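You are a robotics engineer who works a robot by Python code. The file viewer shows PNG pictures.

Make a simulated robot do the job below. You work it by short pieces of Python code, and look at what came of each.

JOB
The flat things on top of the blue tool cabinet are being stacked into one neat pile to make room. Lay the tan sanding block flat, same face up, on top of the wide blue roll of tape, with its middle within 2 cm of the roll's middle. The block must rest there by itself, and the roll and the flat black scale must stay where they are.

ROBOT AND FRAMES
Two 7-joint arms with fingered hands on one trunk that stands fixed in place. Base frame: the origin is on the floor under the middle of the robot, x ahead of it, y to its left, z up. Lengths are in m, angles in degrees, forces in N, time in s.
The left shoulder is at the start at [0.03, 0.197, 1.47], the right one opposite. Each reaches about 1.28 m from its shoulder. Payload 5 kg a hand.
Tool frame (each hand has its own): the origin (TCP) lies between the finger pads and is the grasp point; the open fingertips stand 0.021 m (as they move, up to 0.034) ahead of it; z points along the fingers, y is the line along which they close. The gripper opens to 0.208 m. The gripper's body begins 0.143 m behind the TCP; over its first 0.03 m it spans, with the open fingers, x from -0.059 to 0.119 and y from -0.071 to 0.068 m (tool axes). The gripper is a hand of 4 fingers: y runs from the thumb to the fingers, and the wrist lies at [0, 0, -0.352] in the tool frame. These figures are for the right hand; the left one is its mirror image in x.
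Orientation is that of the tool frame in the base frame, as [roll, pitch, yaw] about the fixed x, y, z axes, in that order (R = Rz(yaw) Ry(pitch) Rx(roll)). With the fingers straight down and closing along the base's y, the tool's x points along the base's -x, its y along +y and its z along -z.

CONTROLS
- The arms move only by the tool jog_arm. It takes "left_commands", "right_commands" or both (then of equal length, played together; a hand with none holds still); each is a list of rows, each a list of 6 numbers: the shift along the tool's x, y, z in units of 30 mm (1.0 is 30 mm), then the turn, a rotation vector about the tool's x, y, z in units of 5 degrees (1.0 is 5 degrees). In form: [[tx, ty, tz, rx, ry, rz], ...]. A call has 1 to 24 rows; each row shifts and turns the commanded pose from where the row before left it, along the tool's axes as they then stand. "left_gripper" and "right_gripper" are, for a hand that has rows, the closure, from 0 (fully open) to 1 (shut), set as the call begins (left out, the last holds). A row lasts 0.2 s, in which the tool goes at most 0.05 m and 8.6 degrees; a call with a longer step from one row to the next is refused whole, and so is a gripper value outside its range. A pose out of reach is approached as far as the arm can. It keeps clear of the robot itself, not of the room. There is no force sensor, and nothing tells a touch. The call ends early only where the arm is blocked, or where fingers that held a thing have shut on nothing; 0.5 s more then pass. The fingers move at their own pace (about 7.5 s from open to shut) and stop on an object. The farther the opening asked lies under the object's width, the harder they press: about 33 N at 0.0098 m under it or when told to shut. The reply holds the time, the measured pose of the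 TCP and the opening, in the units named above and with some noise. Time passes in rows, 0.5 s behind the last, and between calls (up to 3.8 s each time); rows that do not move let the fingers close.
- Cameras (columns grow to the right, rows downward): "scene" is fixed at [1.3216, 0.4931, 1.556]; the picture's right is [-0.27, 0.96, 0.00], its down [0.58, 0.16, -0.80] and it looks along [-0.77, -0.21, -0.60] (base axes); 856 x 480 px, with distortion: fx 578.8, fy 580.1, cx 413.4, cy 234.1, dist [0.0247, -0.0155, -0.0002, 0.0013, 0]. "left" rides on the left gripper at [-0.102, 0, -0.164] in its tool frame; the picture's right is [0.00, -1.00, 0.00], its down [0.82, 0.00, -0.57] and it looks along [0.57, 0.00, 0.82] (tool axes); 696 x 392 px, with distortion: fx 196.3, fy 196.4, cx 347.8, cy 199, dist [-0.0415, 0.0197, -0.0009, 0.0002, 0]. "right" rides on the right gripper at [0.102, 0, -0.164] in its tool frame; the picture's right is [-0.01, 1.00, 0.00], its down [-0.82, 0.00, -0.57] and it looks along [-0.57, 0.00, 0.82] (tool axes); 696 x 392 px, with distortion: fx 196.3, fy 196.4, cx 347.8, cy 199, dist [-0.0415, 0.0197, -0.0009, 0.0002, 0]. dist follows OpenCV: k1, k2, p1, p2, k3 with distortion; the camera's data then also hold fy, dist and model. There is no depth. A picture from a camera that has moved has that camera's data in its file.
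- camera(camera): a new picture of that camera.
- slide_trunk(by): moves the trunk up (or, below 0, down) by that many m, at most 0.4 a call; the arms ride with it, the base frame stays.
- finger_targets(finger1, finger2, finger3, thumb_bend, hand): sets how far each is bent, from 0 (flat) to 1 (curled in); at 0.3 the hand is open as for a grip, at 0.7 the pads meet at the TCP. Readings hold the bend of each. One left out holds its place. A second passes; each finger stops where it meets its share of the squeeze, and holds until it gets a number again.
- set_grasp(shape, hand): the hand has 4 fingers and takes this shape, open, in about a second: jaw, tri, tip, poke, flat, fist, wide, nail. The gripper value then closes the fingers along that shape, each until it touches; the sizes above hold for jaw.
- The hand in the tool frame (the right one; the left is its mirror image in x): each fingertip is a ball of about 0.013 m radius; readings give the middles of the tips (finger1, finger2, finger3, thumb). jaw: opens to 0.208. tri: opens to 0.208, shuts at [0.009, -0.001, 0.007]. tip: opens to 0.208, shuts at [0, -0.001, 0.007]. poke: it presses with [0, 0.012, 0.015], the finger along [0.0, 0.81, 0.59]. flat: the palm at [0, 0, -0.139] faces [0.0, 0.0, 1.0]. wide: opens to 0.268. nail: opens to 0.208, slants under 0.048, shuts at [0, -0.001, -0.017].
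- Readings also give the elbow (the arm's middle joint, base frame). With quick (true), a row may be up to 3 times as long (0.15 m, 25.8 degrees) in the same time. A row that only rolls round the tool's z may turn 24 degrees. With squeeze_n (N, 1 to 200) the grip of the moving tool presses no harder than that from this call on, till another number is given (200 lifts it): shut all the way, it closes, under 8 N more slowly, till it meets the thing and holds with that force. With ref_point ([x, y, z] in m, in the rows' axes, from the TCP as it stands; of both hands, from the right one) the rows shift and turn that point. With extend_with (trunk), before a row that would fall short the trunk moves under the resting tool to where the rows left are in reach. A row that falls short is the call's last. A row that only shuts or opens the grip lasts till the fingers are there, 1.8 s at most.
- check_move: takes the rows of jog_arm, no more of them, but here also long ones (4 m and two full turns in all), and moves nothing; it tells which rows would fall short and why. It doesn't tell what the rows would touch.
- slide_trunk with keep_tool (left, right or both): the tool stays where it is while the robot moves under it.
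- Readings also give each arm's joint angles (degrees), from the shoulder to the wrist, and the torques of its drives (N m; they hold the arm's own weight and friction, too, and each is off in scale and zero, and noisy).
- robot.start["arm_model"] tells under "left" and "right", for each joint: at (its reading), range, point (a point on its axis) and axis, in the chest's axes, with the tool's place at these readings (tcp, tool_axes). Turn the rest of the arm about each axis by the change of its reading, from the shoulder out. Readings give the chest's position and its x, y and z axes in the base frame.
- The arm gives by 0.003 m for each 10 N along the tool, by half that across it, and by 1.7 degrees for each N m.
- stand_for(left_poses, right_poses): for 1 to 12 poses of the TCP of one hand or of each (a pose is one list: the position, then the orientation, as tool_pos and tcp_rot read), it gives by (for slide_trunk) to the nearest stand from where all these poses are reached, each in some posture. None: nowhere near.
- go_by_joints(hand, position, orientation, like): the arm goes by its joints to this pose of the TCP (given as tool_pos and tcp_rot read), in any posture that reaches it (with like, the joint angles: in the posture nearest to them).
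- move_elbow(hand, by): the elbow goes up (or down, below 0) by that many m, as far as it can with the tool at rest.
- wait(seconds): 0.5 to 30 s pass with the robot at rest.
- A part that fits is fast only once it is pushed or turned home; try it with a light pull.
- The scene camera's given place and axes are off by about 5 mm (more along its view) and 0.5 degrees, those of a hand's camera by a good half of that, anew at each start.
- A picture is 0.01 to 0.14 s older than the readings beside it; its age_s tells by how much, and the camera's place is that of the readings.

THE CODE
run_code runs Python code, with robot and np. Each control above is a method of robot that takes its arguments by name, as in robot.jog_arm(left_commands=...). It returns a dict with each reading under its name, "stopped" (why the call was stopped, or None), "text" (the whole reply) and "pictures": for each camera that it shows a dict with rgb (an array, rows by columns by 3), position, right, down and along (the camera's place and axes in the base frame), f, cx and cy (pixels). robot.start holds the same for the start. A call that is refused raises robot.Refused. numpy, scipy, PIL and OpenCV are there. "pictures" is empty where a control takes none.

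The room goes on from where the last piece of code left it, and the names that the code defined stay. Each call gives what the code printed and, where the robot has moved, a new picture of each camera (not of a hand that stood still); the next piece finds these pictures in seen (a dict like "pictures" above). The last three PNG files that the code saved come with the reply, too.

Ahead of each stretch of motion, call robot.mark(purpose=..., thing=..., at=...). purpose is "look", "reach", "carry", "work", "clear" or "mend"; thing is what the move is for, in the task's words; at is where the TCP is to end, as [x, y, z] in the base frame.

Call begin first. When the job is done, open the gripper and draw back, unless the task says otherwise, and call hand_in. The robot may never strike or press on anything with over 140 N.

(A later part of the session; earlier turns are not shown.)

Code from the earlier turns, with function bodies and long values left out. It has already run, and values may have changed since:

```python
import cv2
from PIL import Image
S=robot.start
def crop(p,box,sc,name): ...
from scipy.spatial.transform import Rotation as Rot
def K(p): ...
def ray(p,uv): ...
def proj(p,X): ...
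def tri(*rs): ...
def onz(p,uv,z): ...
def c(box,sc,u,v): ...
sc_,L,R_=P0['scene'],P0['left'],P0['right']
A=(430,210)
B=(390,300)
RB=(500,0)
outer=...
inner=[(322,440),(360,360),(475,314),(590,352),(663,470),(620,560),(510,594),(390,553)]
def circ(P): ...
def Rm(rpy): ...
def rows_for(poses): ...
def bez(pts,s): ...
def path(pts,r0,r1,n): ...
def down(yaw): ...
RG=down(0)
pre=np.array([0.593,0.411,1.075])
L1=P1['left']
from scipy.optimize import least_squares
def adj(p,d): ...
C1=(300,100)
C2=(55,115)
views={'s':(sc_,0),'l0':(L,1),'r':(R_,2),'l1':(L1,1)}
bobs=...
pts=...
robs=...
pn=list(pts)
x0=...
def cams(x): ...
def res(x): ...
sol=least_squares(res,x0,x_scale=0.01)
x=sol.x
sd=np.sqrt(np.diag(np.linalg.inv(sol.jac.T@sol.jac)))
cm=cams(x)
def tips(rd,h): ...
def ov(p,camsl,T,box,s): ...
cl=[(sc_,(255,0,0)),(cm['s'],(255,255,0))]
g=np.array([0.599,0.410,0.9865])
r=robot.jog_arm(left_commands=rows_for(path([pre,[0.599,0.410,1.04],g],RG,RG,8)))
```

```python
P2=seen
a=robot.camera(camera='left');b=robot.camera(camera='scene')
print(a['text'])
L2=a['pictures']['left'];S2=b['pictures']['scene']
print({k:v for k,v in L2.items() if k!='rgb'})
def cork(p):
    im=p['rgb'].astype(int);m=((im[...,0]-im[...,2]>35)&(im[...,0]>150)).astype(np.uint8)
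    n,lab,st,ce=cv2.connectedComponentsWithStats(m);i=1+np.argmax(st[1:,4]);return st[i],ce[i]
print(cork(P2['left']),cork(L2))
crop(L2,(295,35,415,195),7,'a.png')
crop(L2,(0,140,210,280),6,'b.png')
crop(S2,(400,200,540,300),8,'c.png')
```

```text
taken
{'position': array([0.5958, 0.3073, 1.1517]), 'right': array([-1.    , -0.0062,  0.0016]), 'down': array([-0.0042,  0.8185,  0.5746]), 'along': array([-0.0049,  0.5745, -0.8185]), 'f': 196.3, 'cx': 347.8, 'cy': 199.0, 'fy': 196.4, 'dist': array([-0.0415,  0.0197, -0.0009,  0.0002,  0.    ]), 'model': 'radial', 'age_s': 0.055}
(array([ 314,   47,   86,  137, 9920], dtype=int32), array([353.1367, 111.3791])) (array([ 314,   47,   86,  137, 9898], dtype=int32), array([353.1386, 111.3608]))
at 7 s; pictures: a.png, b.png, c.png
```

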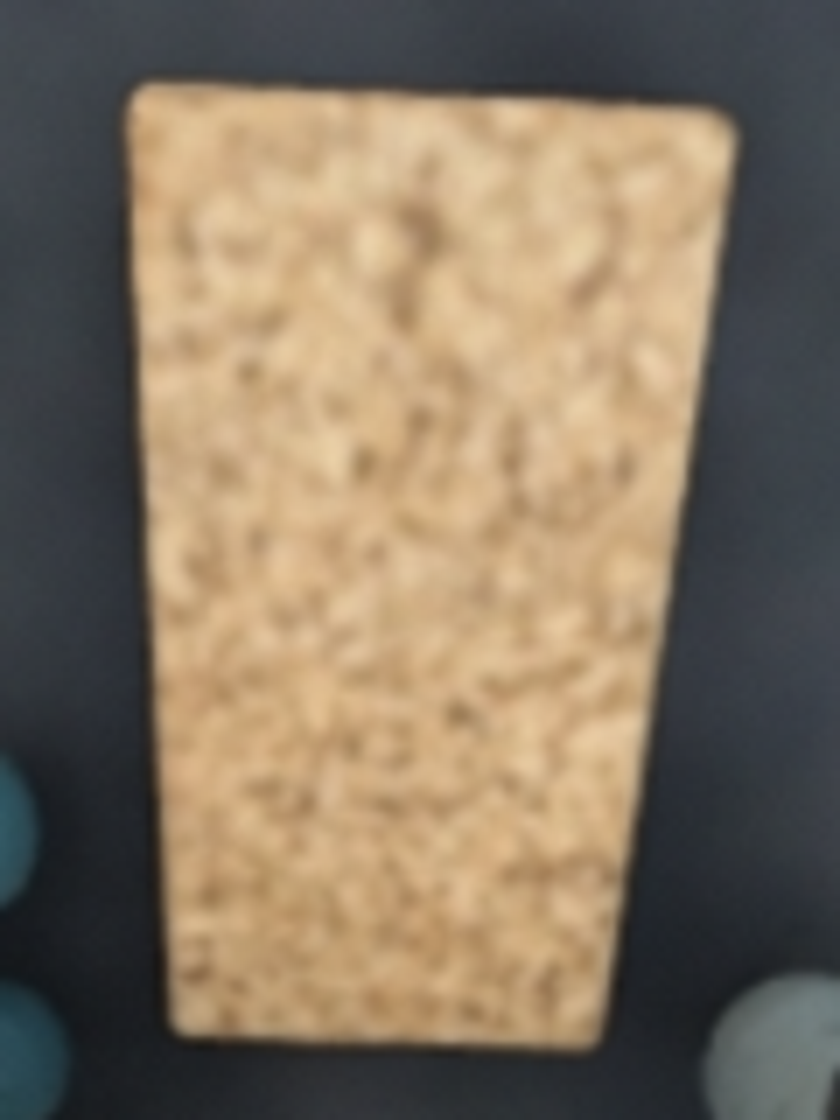

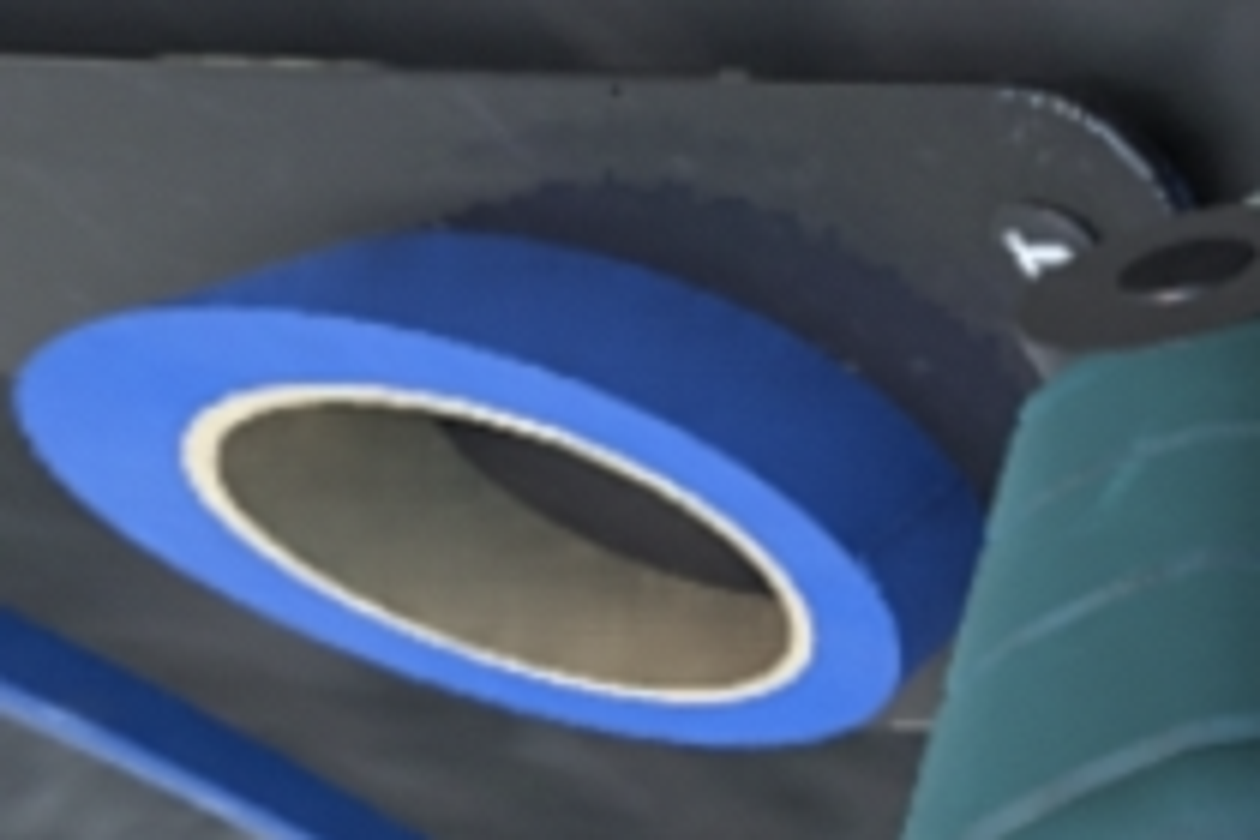

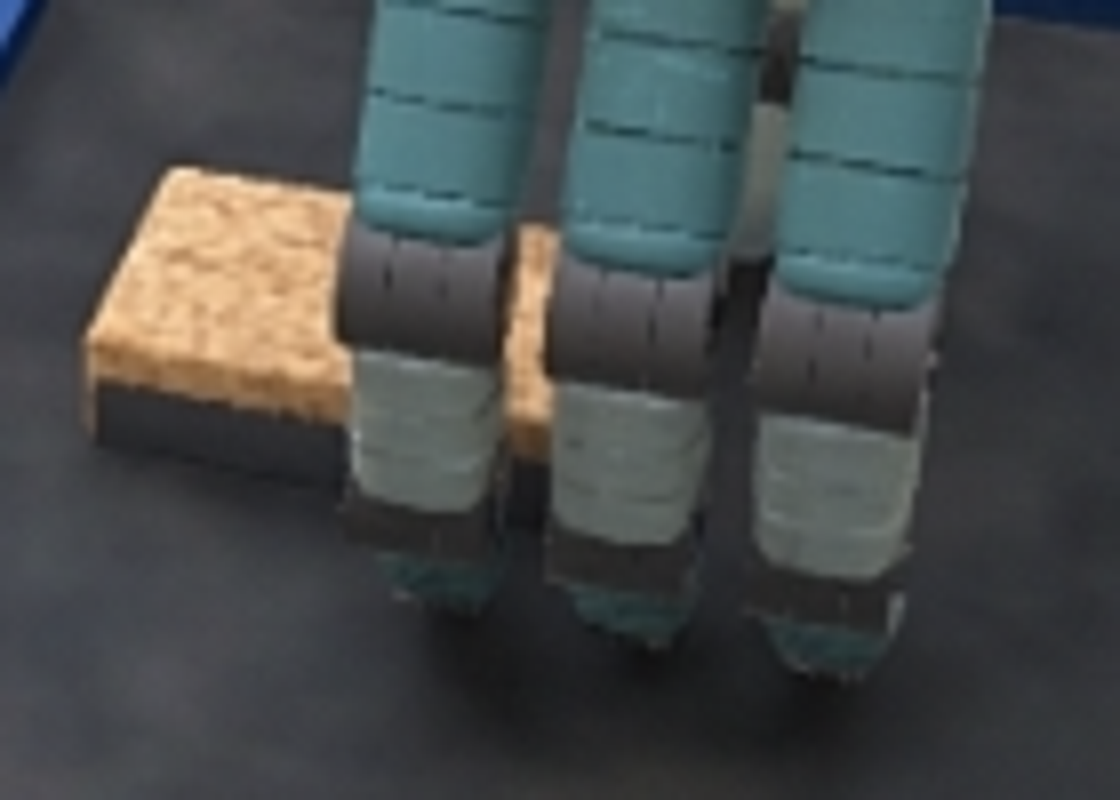

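```python
C3=(295,35);C4=(0,140);C5=(400,200)
views['l2']=(L2,1)
bobs2=[('l2',(1,-1,1),c(C3,7,127,81)),('l2',(-1,-1,1),c(C3,7,742,107)),('l2',(-1,1,1),c(C3,7,599,1051)),('l2',(1,1,1),c(C3,7,172,1036)),
('s',(-1,-1,1),c(C5,8,170,165)),('s',(1,-1,1),c(C5,8,86,338)),('s',(1,-1,0),c(C5,8,83,441))]
robs+=[('l2',0,c(C4,6,*q)) for q in [(12,395),(70,330),(230,305),(450,342),(640,413),(800,520),(900,660),(850,730),(720,746),(500,715),(300,643),(100,520)]]
robs+=[('l2',1,c(C4,6,*q)) for q in [(200,455),(250,405),(350,392),(520,425),(680,500),(802,630),(760,685),(680,696),(520,670),(350,603),(240,520)]]
pts['T'].append(('l2',c(C4,6,1037,248)));pts['green'].append(('l2',(346,278)))
x0=np.r_[x[:48],[0.594,0.355,0.0],np.zeros(24)]
def cams(x):
    ex=x[-24:].reshape(4,6);e={'s':np.zeros(6),'l0':ex[0],'r':ex[1],'l1':ex[2],'l2':ex[3]}
    return {k:adj(p,x[6*i:6*i+6]+e[k]) for k,(p,i) in views.items()}
def res(x):
    cm=cams(x);o=[]
    o+=list(x[:6]/np.r_[.004,.004,.007,[np.radians(.4)]*3]);o+=list(x[6:18]/np.tile(np.r_[[.0025]*3,[np.radians(.25)]*3],2))
    o+=list(x[-24:]/np.tile(np.r_[[.0005]*3,[np.radians(.1)]*3],4))
    W,Ln,zt,zb=x[21:25]
    for ob,(bx,by,ya) in ((bobs,x[18:21]),(bobs2,x[48:51])):
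      for v,(a,b,t),uv in ob:
        X=Rot.from_euler('z',ya).apply([a*W/2,b*Ln/2,0])+[bx,by,zt if t else zb]
        o+=list((proj(cm[v],X)[0]-uv)/(1.5 if v=='r' else .6))
    for i,n in enumerate(pn):
        for v,uv in pts[n]: o+=list((proj(cm[v],x[30+3*i:33+3*i])[0]-uv)/.7)
    for v,k,uv in robs:
        X=onz(cm[v],uv,x[27]);o.append((np.linalg.norm(X[:2]-x[25:27])-x[28+k])/(.0015 if v!='s' else .0008))
    return np.array(o)
sol=least_squares(res,x0,x_scale=0.01);x=sol.x;cm=cams(x)
sd=np.sqrt(np.diag(np.linalg.inv(sol.jac.T@sol.jac)))
print(2*sol.cost,len(sol.fun)-len(x));print(x[:18].reshape(3,6));print('block',x[18:25],sd[18:25]);print('new',x[48:50],np.degrees(x[50]));print('roll',x[25:30],sd[25:30])
```

```text
56.04921838128715 117
[[ 0.0003  0.0032  0.0059 -0.0099 -0.0022  0.0039]
 [-0.0026 -0.0029 -0.0045  0.0001  0.0017 -0.0037]
 [-0.0008 -0.001  -0.      0.0022 -0.0024 -0.0005]]
block [0.5989 0.4103 0.0035 0.0613 0.109  0.9846 0.9588] [0.001  0.0009 0.0048 0.0005 0.0007 0.0024 0.0025]
new [0.5944 0.3477] -1.6284853365331848
roll [0.8852 0.4597 0.9997 0.0559 0.039 ] [0.0021 0.0014 0.0022 0.0003 0.0003]
at 7 s; pictures: none, as the robot has not moved
```

```python
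g2=np.array([0.596,0.348,0.985]);RG2=down(-1.6)
robot.mark(purpose="reach",thing="tan sanding block",at=g2.tolist())
r=robot.jog_arm(left_commands=rows_for(path([g,(g+g2)/2+[0,0,0.006],g2],RG,RG2,7)))
print(r['text'])
```

```text
clock: 9.0
left_tool_pos: [0.5939, 0.3482, 0.989]
left_tcp_rot: [-179.9, -0.1, 88.4]
left_grip_width: 0.0959
left_shape: jaw
left_bend: [0.52, 0.52, 0.52, 0.51]
left_fingertips: [[-0.0382, 0.0591, 0.0101], [0.0001, 0.0596, 0.0087], [0.0362, 0.0597, 0.0092], [-0.0003, -0.064, 0.0058]]
left_joint angles: [12.4, 44.0, -7.0, 111.3, -38.5, 23.4, 16.7]
left_joint torques: [-13.42, -53.15, 6.52, -4.47, 0.11, -0.6, -0.29]
left_elbow: [0.3845, 0.3809, 1.7359]
right_tool_pos: [0.7655, 0.0529, 1.1513]
right_tcp_rot: [-180.0, 0.0, 180.0]
right_grip_width: 0.2081
right_shape: jaw
right_bend: [0.3, 0.3, 0.3, 0.3]
right_fingertips: [[0.0372, 0.1154, 0.0086], [0.0001, 0.1158, 0.0096], [-0.0371, 0.1169, 0.0091], [-0.0002, -0.1184, 0.0063]]
right_joint angles: [-24.8, 56.9, -10.1, 77.7, -13.3, 53.1, -62.5]
right_joint torques: [-15.26, -46.2, 2.19, -17.9, 0.4, -0.16, 0.77]
right_elbow: [0.4173, -0.114, 1.7394]
left joints allow a turn about the tool's z of: [210.0, -240.0]
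trunk travel left (down, up): [-0.322, 0.168]
chest position: [0.0067, 0.0018, 1.4681]
chest axes: [[1.0, 0.0001, -0.0046], [-0.0001, 1.0, -0.0014], [0.0046, 0.0014, 1.0]]
at 9 s; pictures: scene, left
```

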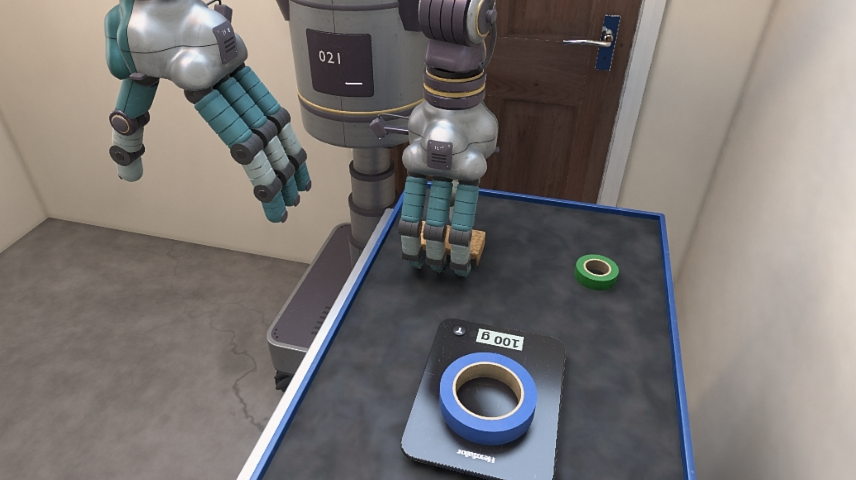

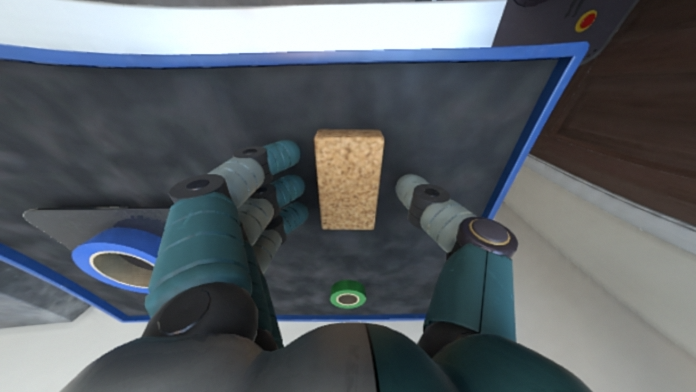

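```python
def tcp_from_cam(p):
    M=np.array([p['right'],p['down'],p['along']]).T
    M0=np.array([L['right'],L['down'],L['along']]).T
    off=M0.T@(np.array(S['left_tool_pos'])-L['position'])
    return np.array(p['position'])+M@off
L3=seen['left'];print(tcp_from_cam(L3),tcp_from_cam(L2),tcp_from_cam(L1))
for i in range(3):
    q=robot.camera(camera='left')['pictures']['left'];print(tcp_from_cam(q))
def corners(bx,by,ya,zt=None,zb=None):
    W,Ln=x[21:23];zt=x[23] if zt is None else zt;zb=x[24] if zb is None else zb
    return np.array([Rot.from_euler('z',ya).apply([a*W/2,b*Ln/2,0])+[bx,by,z] for z in (zt,zb) for a,b in [(1,-1),(-1,-1),(-1,1),(1,1)]])
def ovp(p,cc,X,box,s,name):
    im=np.array(Image.fromarray(p['rgb']).crop(box).resize(((box[2]-box[0])*s,(box[3]-box[1])*s),Image.BICUBIC))
    im=(255*(im/255.)**0.7).astype(np.uint8)
    for q in (proj(cc,X)+.5-box[:2])*s: cv2.circle(im,(int(q[0]),int(q[1])),3,(255,0,0),-1)
    Image.fromarray(im).save(name)
ovp(L3,adj(L3,x[6:12]),corners(*x[48:51]),(250,115,450,250),6,'a.png')
ovp(seen['scene'],cm['s'],corners(*x[48:51]),(380,200,510,295),8,'b.png')
```

```text
[0.5933 0.3458 0.9869] [0.5951 0.4086 0.9875] [0.5922 0.41   1.0754]
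[0.5933 0.3458 0.9869]
[0.5933 0.3458 0.9869]
[0.5933 0.3458 0.9869]
at 9 s; pictures: a.png, b.png
```

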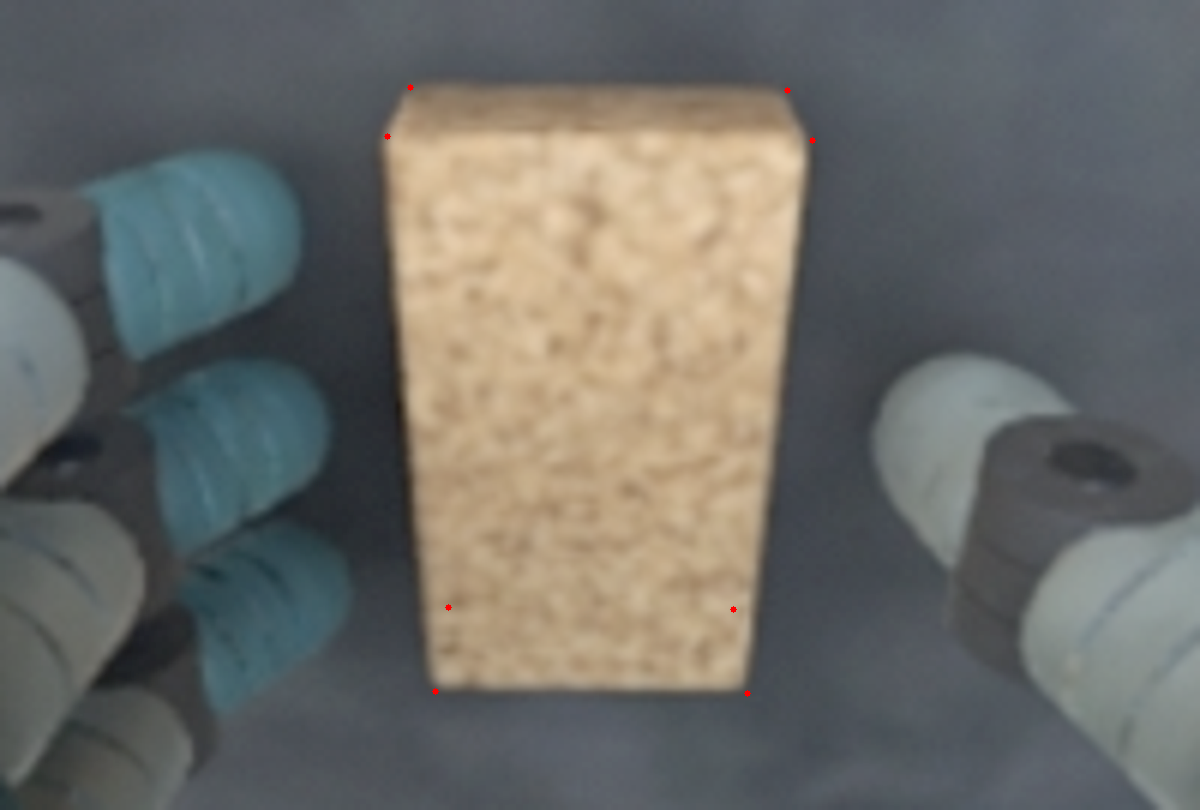

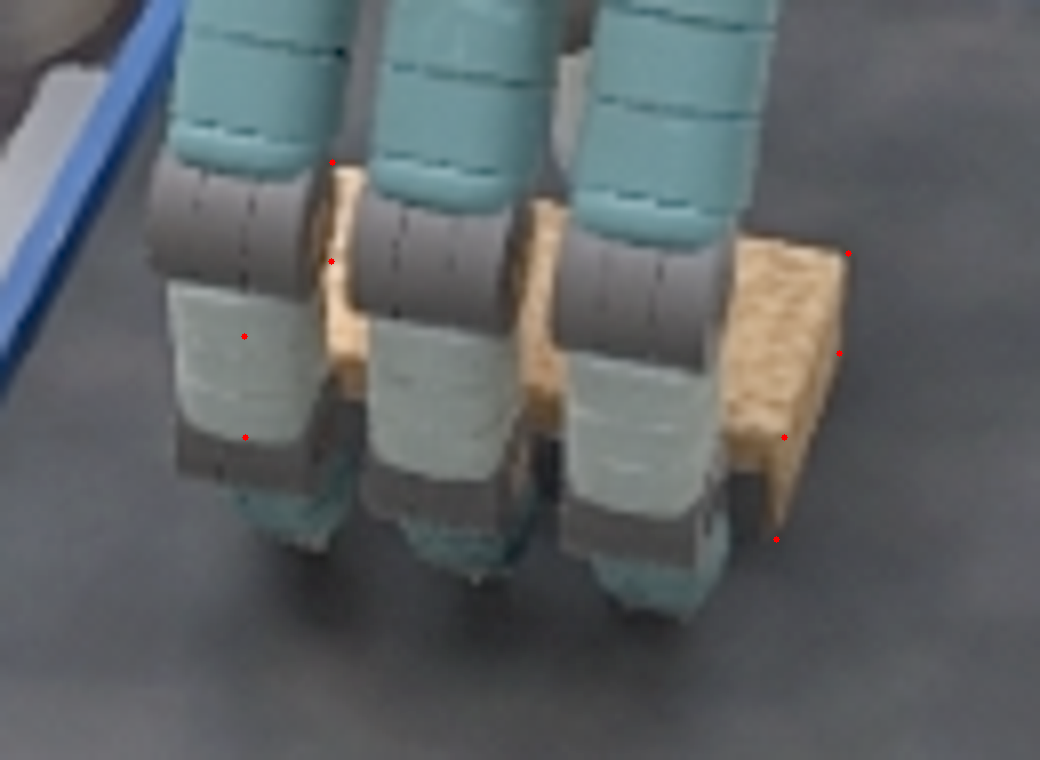

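```python
robot.mark(purpose="reach",thing="tan sanding block",at=[0.594,0.347,0.985])
r=robot.jog_arm(left_commands=[[0.02,0.01,0.033]]*2+[[0]*6]*7,left_gripper=1.0,squeeze_n=10)
print(r['text'])
```

```text
Traceback (most recent call last):
  File "code14", line 3, in <module>
    r=robot.jog_arm(left_commands=[[0.02,0.01,0.033]]*2+[[0]*6]*7,left_gripper=1.0,squeeze_n=10)
Refused: a row must be a list of 6 entries
at 9 s; pictures: none, as the robot has not moved
```

```python
robot.mark(purpose="reach",thing="tan sanding block",at=[0.594,0.347,0.985])
r=robot.jog_arm(left_commands=[[0.02,0.01,0.033,0,0,0]]*2+[[0]*6]*7,left_gripper=1.0,squeeze_n=10)
print(r['text'])
```

```text
clock: 11.2
left_tool_pos: [0.5949, 0.3489, 0.9862]
left_tcp_rot: [-179.8, 0.1, 88.5]
left_grip_width: 0.058
left_shape: jaw
left_bend: [0.59, 0.59, 0.59, 0.59]
left_fingertips: [[-0.0371, 0.0407, 0.0079], [-0.0001, 0.0417, 0.0082], [0.0373, 0.0414, 0.008], [0.0007, -0.0456, 0.0063]]
left_joint angles: [12.8, 44.2, -6.9, 111.0, -38.4, 23.5, 16.3]
left_joint torques: [-14.49, -54.06, 7.36, -5.57, 0.12, -0.61, -0.49]
left_elbow: [0.3844, 0.3827, 1.7352]
right_tool_pos: [0.7654, 0.0532, 1.1513]
right_tcp_rot: [-180.0, 0.0, 180.0]
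right_grip_width: 0.2081
right_shape: jaw
right_bend: [0.3, 0.3, 0.3, 0.3]
right_fingertips: [[0.0372, 0.1154, 0.0086], [0.0001, 0.1158, 0.0096], [-0.0371, 0.1169, 0.0091], [-0.0002, -0.1184, 0.0063]]
right_joint angles: [-24.8, 56.9, -10.1, 77.7, -13.3, 53.1, -62.6]
right_joint torques: [-15.38, -45.95, 2.77, -18.78, 0.25, -0.19, 0.64]
right_elbow: [0.4173, -0.114, 1.7394]
left joints allow a turn about the tool's z of: [210.0, -240.0]
trunk travel left (down, up): [-0.322, 0.168]
chest position: [0.0066, 0.002, 1.4681]
chest axes: [[1.0, 0.0, -0.0045], [0.0, 1.0, -0.0016], [0.0045, 0.0016, 1.0]]
at 11 s; pictures: scene, left
```

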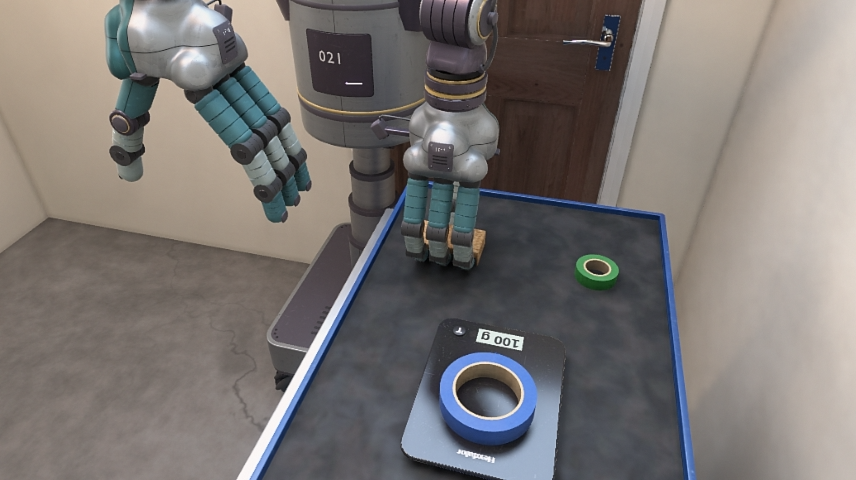

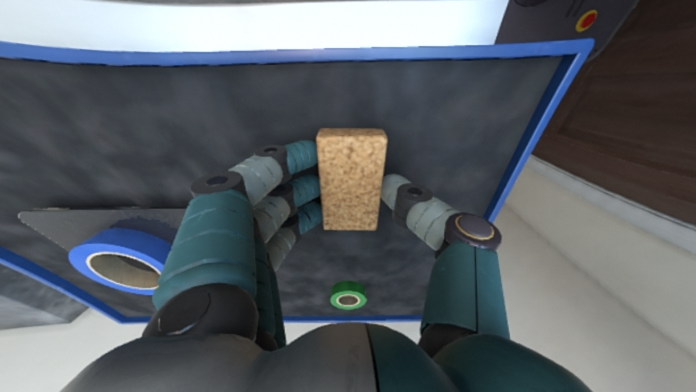

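```python
L4=seen['left'];gp=tcp_from_cam(L4);print(gp)
hov=np.array([0.887,0.460,1.055])
pp=path([gp,gp+[0,0,0.11],hov+[-0.06,-0.02,0.055],hov],RG2,RG,18)
rows=rows_for(pp);print(np.linalg.norm(np.array(rows)[:,:3],axis=1).max()*0.03, np.array([p for p,_ in pp])[::2])
robot.mark(purpose="carry",thing="tan sanding block",at=hov.tolist())
r=robot.jog_arm(left_commands=rows)
print(r['text'])
```

```text
[0.5927 0.3467 0.9854]
0.035897555964170956 [[0.5927 0.3467 0.9854]
 [0.5936 0.347  0.9964]
 [0.6031 0.3508 1.0226]
 [0.6329 0.3626 1.0522]
 [0.6853 0.3833 1.0751]
 [0.7507 0.4088 1.0856]
 [0.8123 0.4326 1.0833]
 [0.8568 0.4493 1.0724]
 [0.8802 0.4577 1.0604]
 [0.887  0.46   1.055 ]]
clock: 16.0
left_tool_pos: [0.8893, 0.4621, 1.0554]
left_tcp_rot: [-179.8, 0.0, 90.0]
left_grip_width: 0.0575
left_shape: jaw
left_bend: [0.59, 0.59, 0.59, 0.59]
left_fingertips: [[-0.0371, 0.0407, 0.0079], [-0.0001, 0.0417, 0.0082], [0.0373, 0.0414, 0.008], [0.0007, -0.0456, 0.0063]]
left_joint angles: [18.9, 68.4, 4.8, 40.2, -25.8, 67.3, -8.2]
left_joint torques: [-18.15, -74.24, 7.3, -15.3, 0.13, -0.45, -0.41]
left_elbow: [0.4685, 0.377, 1.5466]
right_tool_pos: [0.7654, 0.0531, 1.1513]
right_tcp_rot: [-180.0, 0.0, 180.0]
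right_grip_width: 0.2081
right_shape: jaw
right_bend: [0.3, 0.3, 0.3, 0.3]
right_fingertips: [[0.0372, 0.1154, 0.0086], [0.0001, 0.1158, 0.0096], [-0.0371, 0.1169, 0.0091], [-0.0002, -0.1184, 0.0063]]
right_joint angles: [-24.8, 56.8, -10.1, 77.9, -13.3, 52.9, -62.5]
right_joint torques: [-16.05, -46.21, 1.16, -17.11, 0.37, -0.3, 0.7]
right_elbow: [0.4169, -0.1163, 1.7403]
left joints allow a turn about the tool's z of: [170.0, -190.0]
trunk travel left (down, up): [-0.322, 0.168]
chest position: [0.0073, 0.0018, 1.4679]
chest axes: [[1.0, 0.0, -0.0052], [0.0, 1.0, -0.0018], [0.0052, 0.0018, 1.0]]
at 16 s; pictures: scene, left
```

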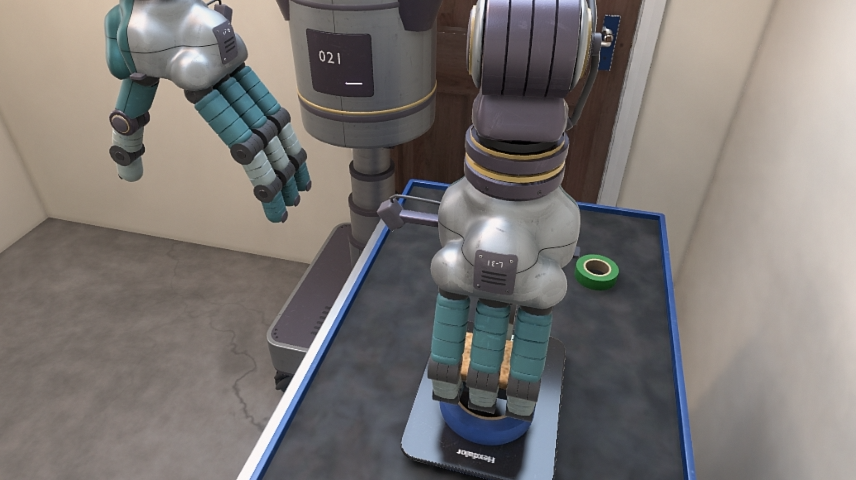

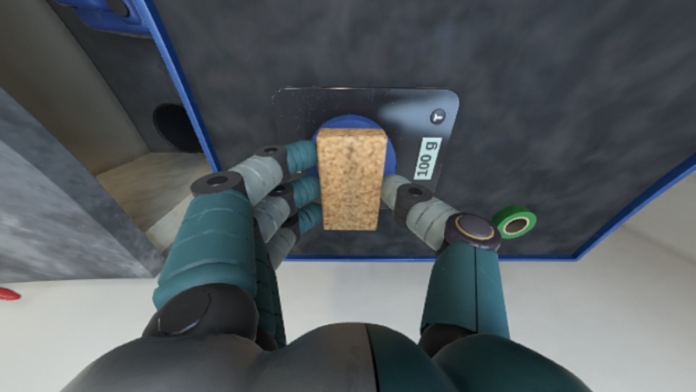

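```python
L5=seen['left'];S5=seen['scene'];hp=tcp_from_cam(L5);print(hp)
a_=np.linspace(0,2*np.pi,36,endpoint=False)
def ring(rr,z): return np.c_[x[25]+rr*np.cos(a_),x[26]+rr*np.sin(a_),np.full(36,z)]
X=np.r_[ring(x[28],x[27]),ring(x[28],x[27]-0.024),x[30:48].reshape(-1,3)]
ovp(L5,adj(L5,x[6:12]),X,(280,95,460,245),7,'a.png')
ovp(S5,cm['s'],X,(390,320,580,480),6,'b.png')
crop(L4,(280,95,460,245),7,'c.png')
```

```text
[0.8885 0.4581 1.0551]
at 16 s; pictures: a.png, b.png, c.png
```

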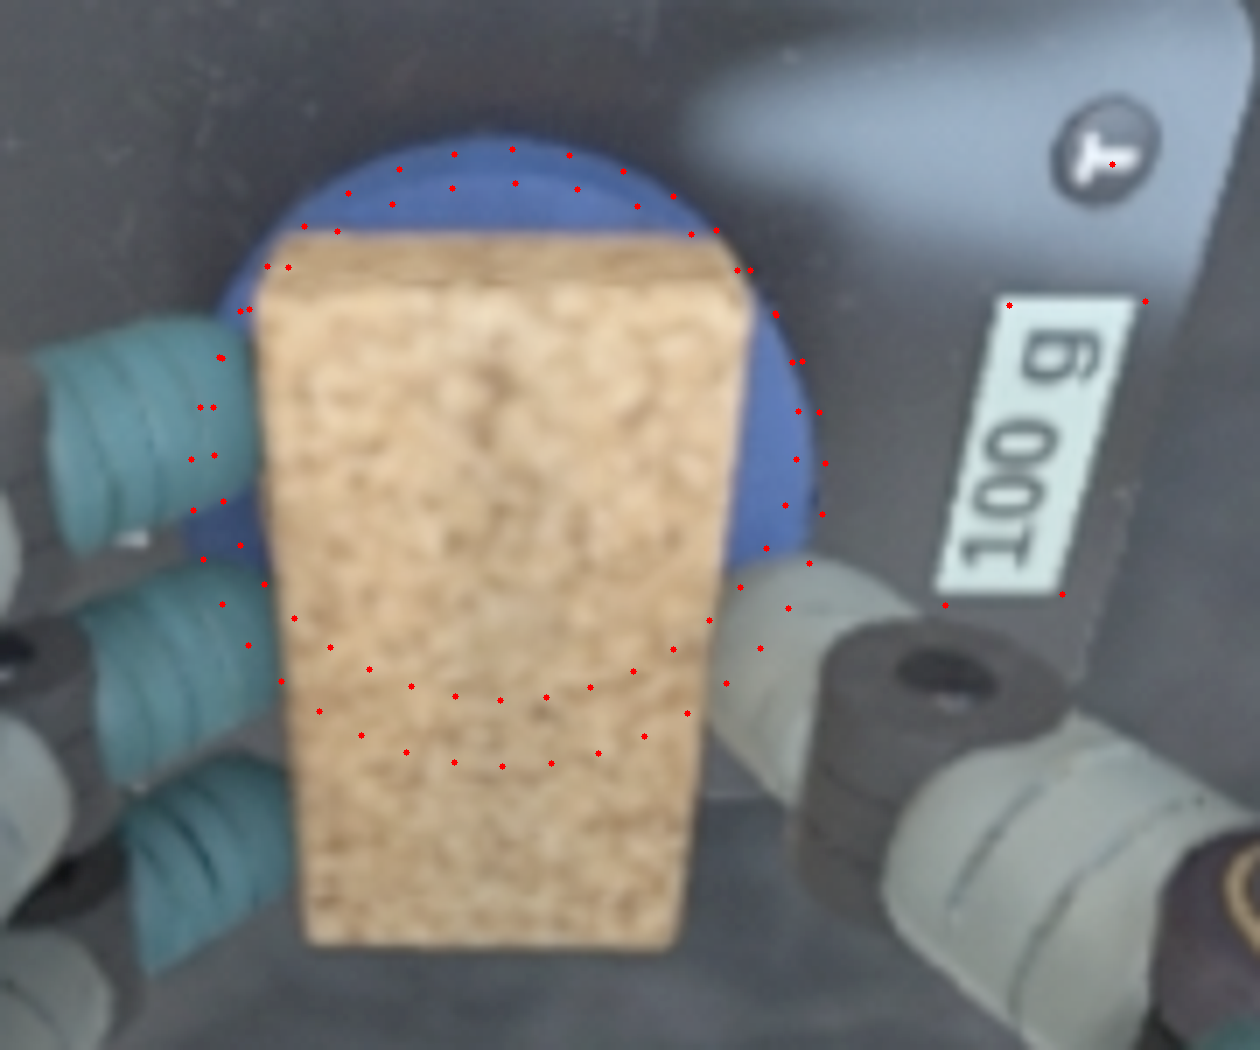

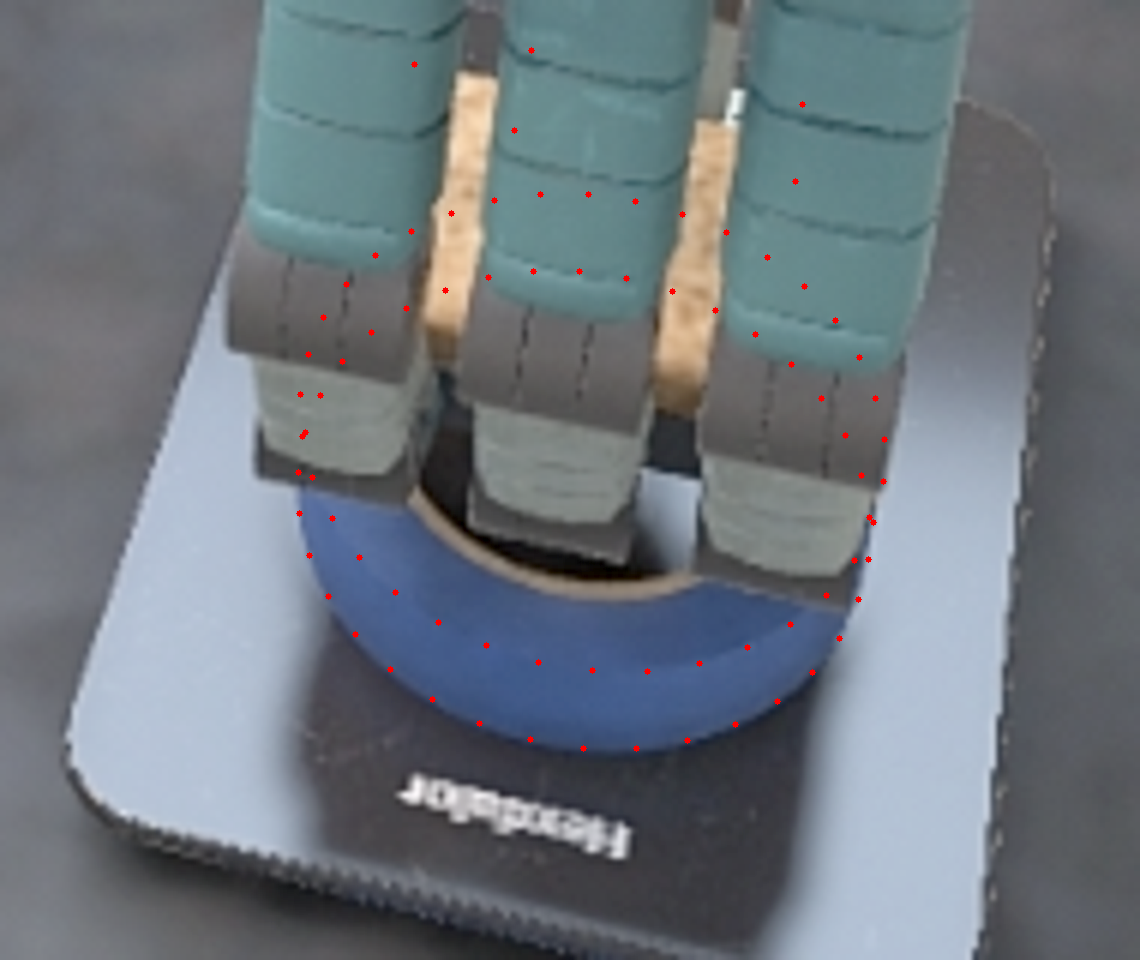

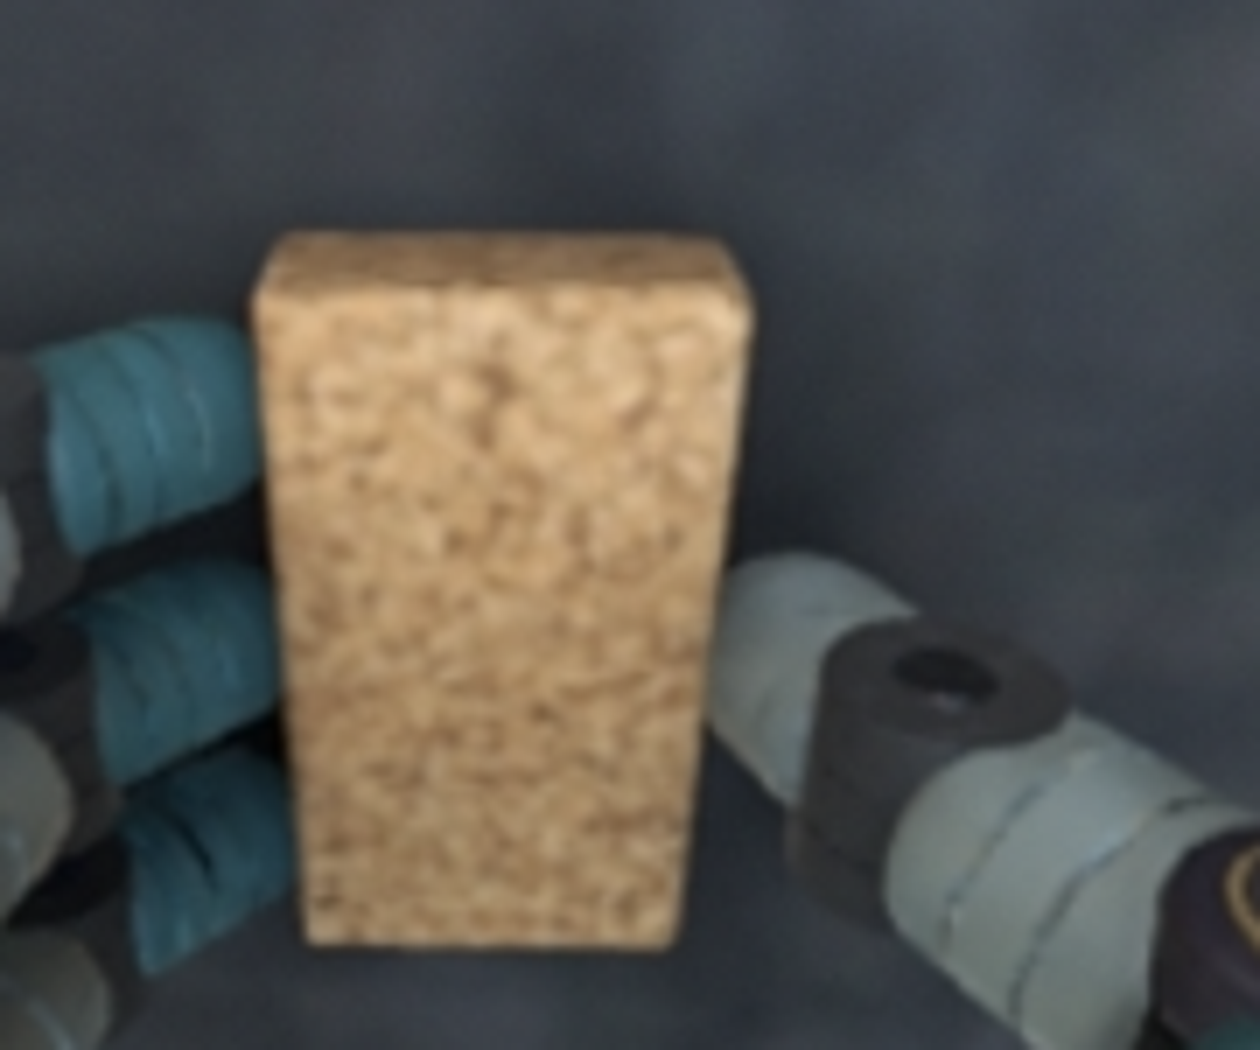

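```python
pl=hp+[-0.002,-0.001,-0.029]
robot.mark(purpose="carry",thing="tan sanding block",at=pl.tolist())
r=robot.jog_arm(left_commands=rows_for(path([hp,hp+[-0.002,-0.001,-0.018],pl],RG,RG,6)))
print(r['text'])
```

```text
clock: 17.4
left_tool_pos: [0.8881, 0.46, 1.0281]
left_tcp_rot: [-179.9, 0.0, 90.0]
left_grip_width: 0.0575
left_shape: jaw
left_bend: [0.59, 0.59, 0.59, 0.59]
left_fingertips: [[-0.0371, 0.0407, 0.0079], [-0.0001, 0.0417, 0.0082], [0.0373, 0.0414, 0.008], [0.0007, -0.0456, 0.0063]]
left_joint angles: [19.3, 70.1, 4.5, 40.0, -25.8, 65.5, -8.2]
left_joint torques: [-18.28, -70.81, 7.74, -12.55, 0.19, -1.01, -0.37]
left_elbow: [0.4699, 0.3807, 1.5318]
right_tool_pos: [0.7642, 0.0528, 1.1515]
right_tcp_rot: [-180.0, 0.0, 180.0]
right_grip_width: 0.2081
right_shape: jaw
right_bend: [0.3, 0.3, 0.3, 0.3]
right_fingertips: [[0.0372, 0.1154, 0.0086], [0.0001, 0.1158, 0.0096], [-0.0371, 0.1169, 0.0091], [-0.0002, -0.1184, 0.0063]]
right_joint angles: [-24.8, 56.8, -10.1, 77.9, -13.3, 52.9, -62.5]
right_joint torques: [-15.15, -45.1, 2.0, -18.27, 0.45, -0.29, 0.64]
right_elbow: [0.4183, -0.1151, 1.7433]
left joints allow a turn about the tool's z of: [170.0, -190.0]
trunk travel left (down, up): [-0.322, 0.168]
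chest position: [0.0068, 0.0016, 1.468]
chest axes: [[1.0, 0.0, -0.0049], [0.0, 1.0, -0.0017], [0.0049, 0.0017, 1.0]]
at 17 s; pictures: scene, left
```

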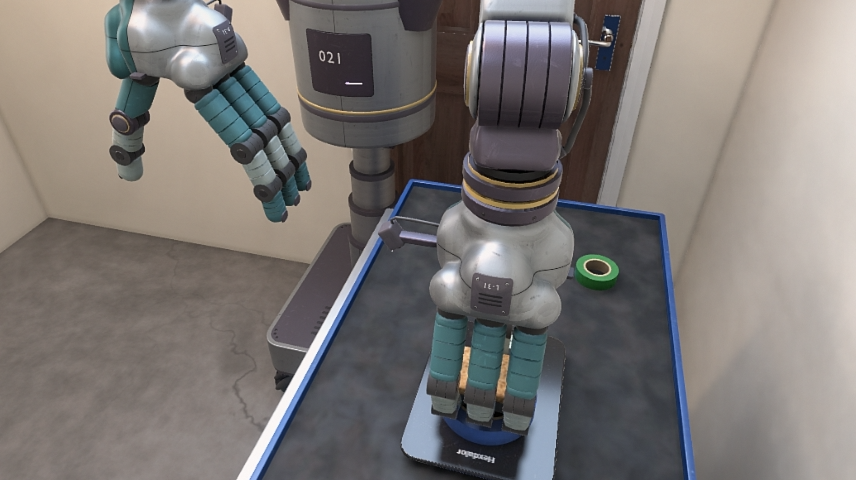

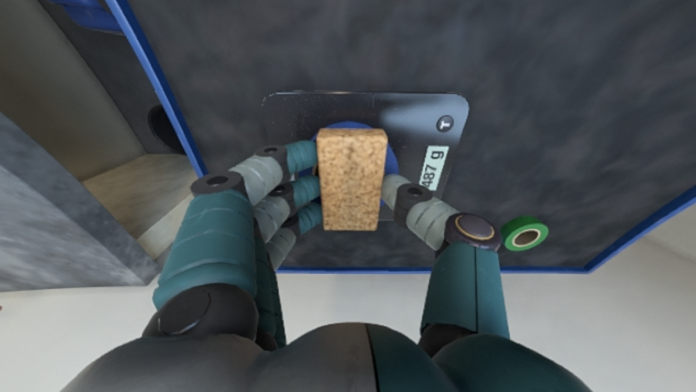

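```python
cp=tcp_from_cam(seen['left']);end=cp+[-0.07,0.0,0.15]
robot.mark(purpose="clear",thing="tan sanding block",at=end.tolist())
r=robot.jog_arm(left_commands=[[0,0,-0.03,0,0,0]]+[[0]*6]*3,left_gripper=0.5)
print(r['left_grip_width'],r['left_tool_pos'],r['left_fingertips'],r['stopped'])
ft=np.array(r['left_fingertips'])
if ft[:3,1].min()>0.049 and ft[3,1]<-0.053:
    r=robot.jog_arm(left_commands=rows_for(path([cp,cp+[0,0,0.07],cp+[0,0,0.13],end],RG,RG,11)),left_gripper=0.0)
    print(r['text'])
```

```text
0.1033 [0.8856, 0.4609, 1.0277] [[-0.037, 0.064, 0.0074], [0.0002, 0.0654, 0.0078], [0.0368, 0.0648, 0.0081], [0.0004, -0.066, 0.0061]] None
clock: 22.3
left_tool_pos: [0.816, 0.4606, 1.1768]
left_tcp_rot: [-179.8, 0.0, 90.0]
left_grip_width: 0.2066
left_shape: jaw
left_bend: [0.3, 0.3, 0.3, 0.3]
left_fingertips: [[-0.0367, 0.1167, 0.0081], [0.0001, 0.1164, 0.0082], [0.037, 0.117, 0.008], [-0.0002, -0.1204, 0.0047]]
left_joint angles: [18.7, 48.7, 5.4, 64.4, -26.3, 63.9, -4.4]
left_joint torques: [-17.19, -67.21, 8.95, -13.98, 0.14, -0.68, -0.56]
left_elbow: [0.3953, 0.4098, 1.6932]
right_tool_pos: [0.7647, 0.053, 1.151]
right_tcp_rot: [-180.0, 0.0, 180.0]
right_grip_width: 0.2081
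right_shape: jaw
right_bend: [0.3, 0.3, 0.3, 0.3]
right_fingertips: [[0.0372, 0.1154, 0.0086], [0.0001, 0.1158, 0.0096], [-0.0371, 0.1169, 0.0091], [-0.0002, -0.1184, 0.0063]]
right_joint angles: [-24.8, 56.8, -10.1, 77.8, -13.3, 53.0, -62.5]
right_joint torques: [-15.41, -45.71, 1.95, -18.85, 0.52, -0.26, 0.68]
right_elbow: [0.4169, -0.1141, 1.7399]
left joints allow a turn about the tool's z of: [180.0, -210.0]
trunk travel left (down, up): [-0.322, 0.168]
chest position: [0.007, 0.0019, 1.4675]
chest axes: [[1.0, 0.0001, -0.0051], [-0.0001, 1.0, -0.0019], [0.0051, 0.0019, 1.0]]
at 22 s; pictures: scene, left
```

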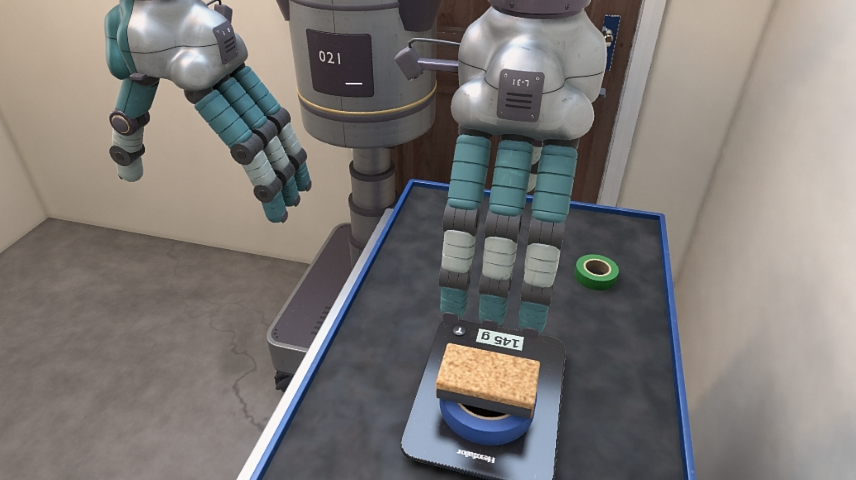

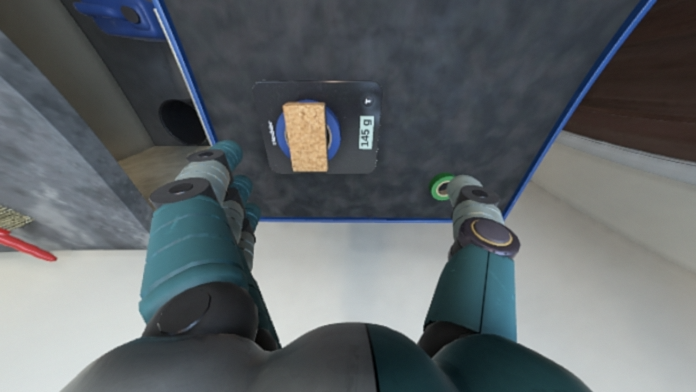

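```python
S6=robot.camera(camera='scene')['pictures']['scene'];L6=seen['left']
X=np.r_[ring(x[28],x[27]),x[30:48].reshape(-1,3),corners(x[25],x[26],0,x[27]+0.0255,x[27])]
ovp(S6,cm['s'],X,(390,310,580,480),6,'a.png')
ovp(L6,adj(L6,x[6:12]),X,(245,70,395,185),8,'b.png')
crop(np.clip(np.abs(S6['rgb'].astype(int)-sc_['rgb'])*3,0,255).astype(np.uint8),(380,220,660,480),4,'c.png')
```

```text
at 22 s; pictures: a.png, b.png, c.png
```

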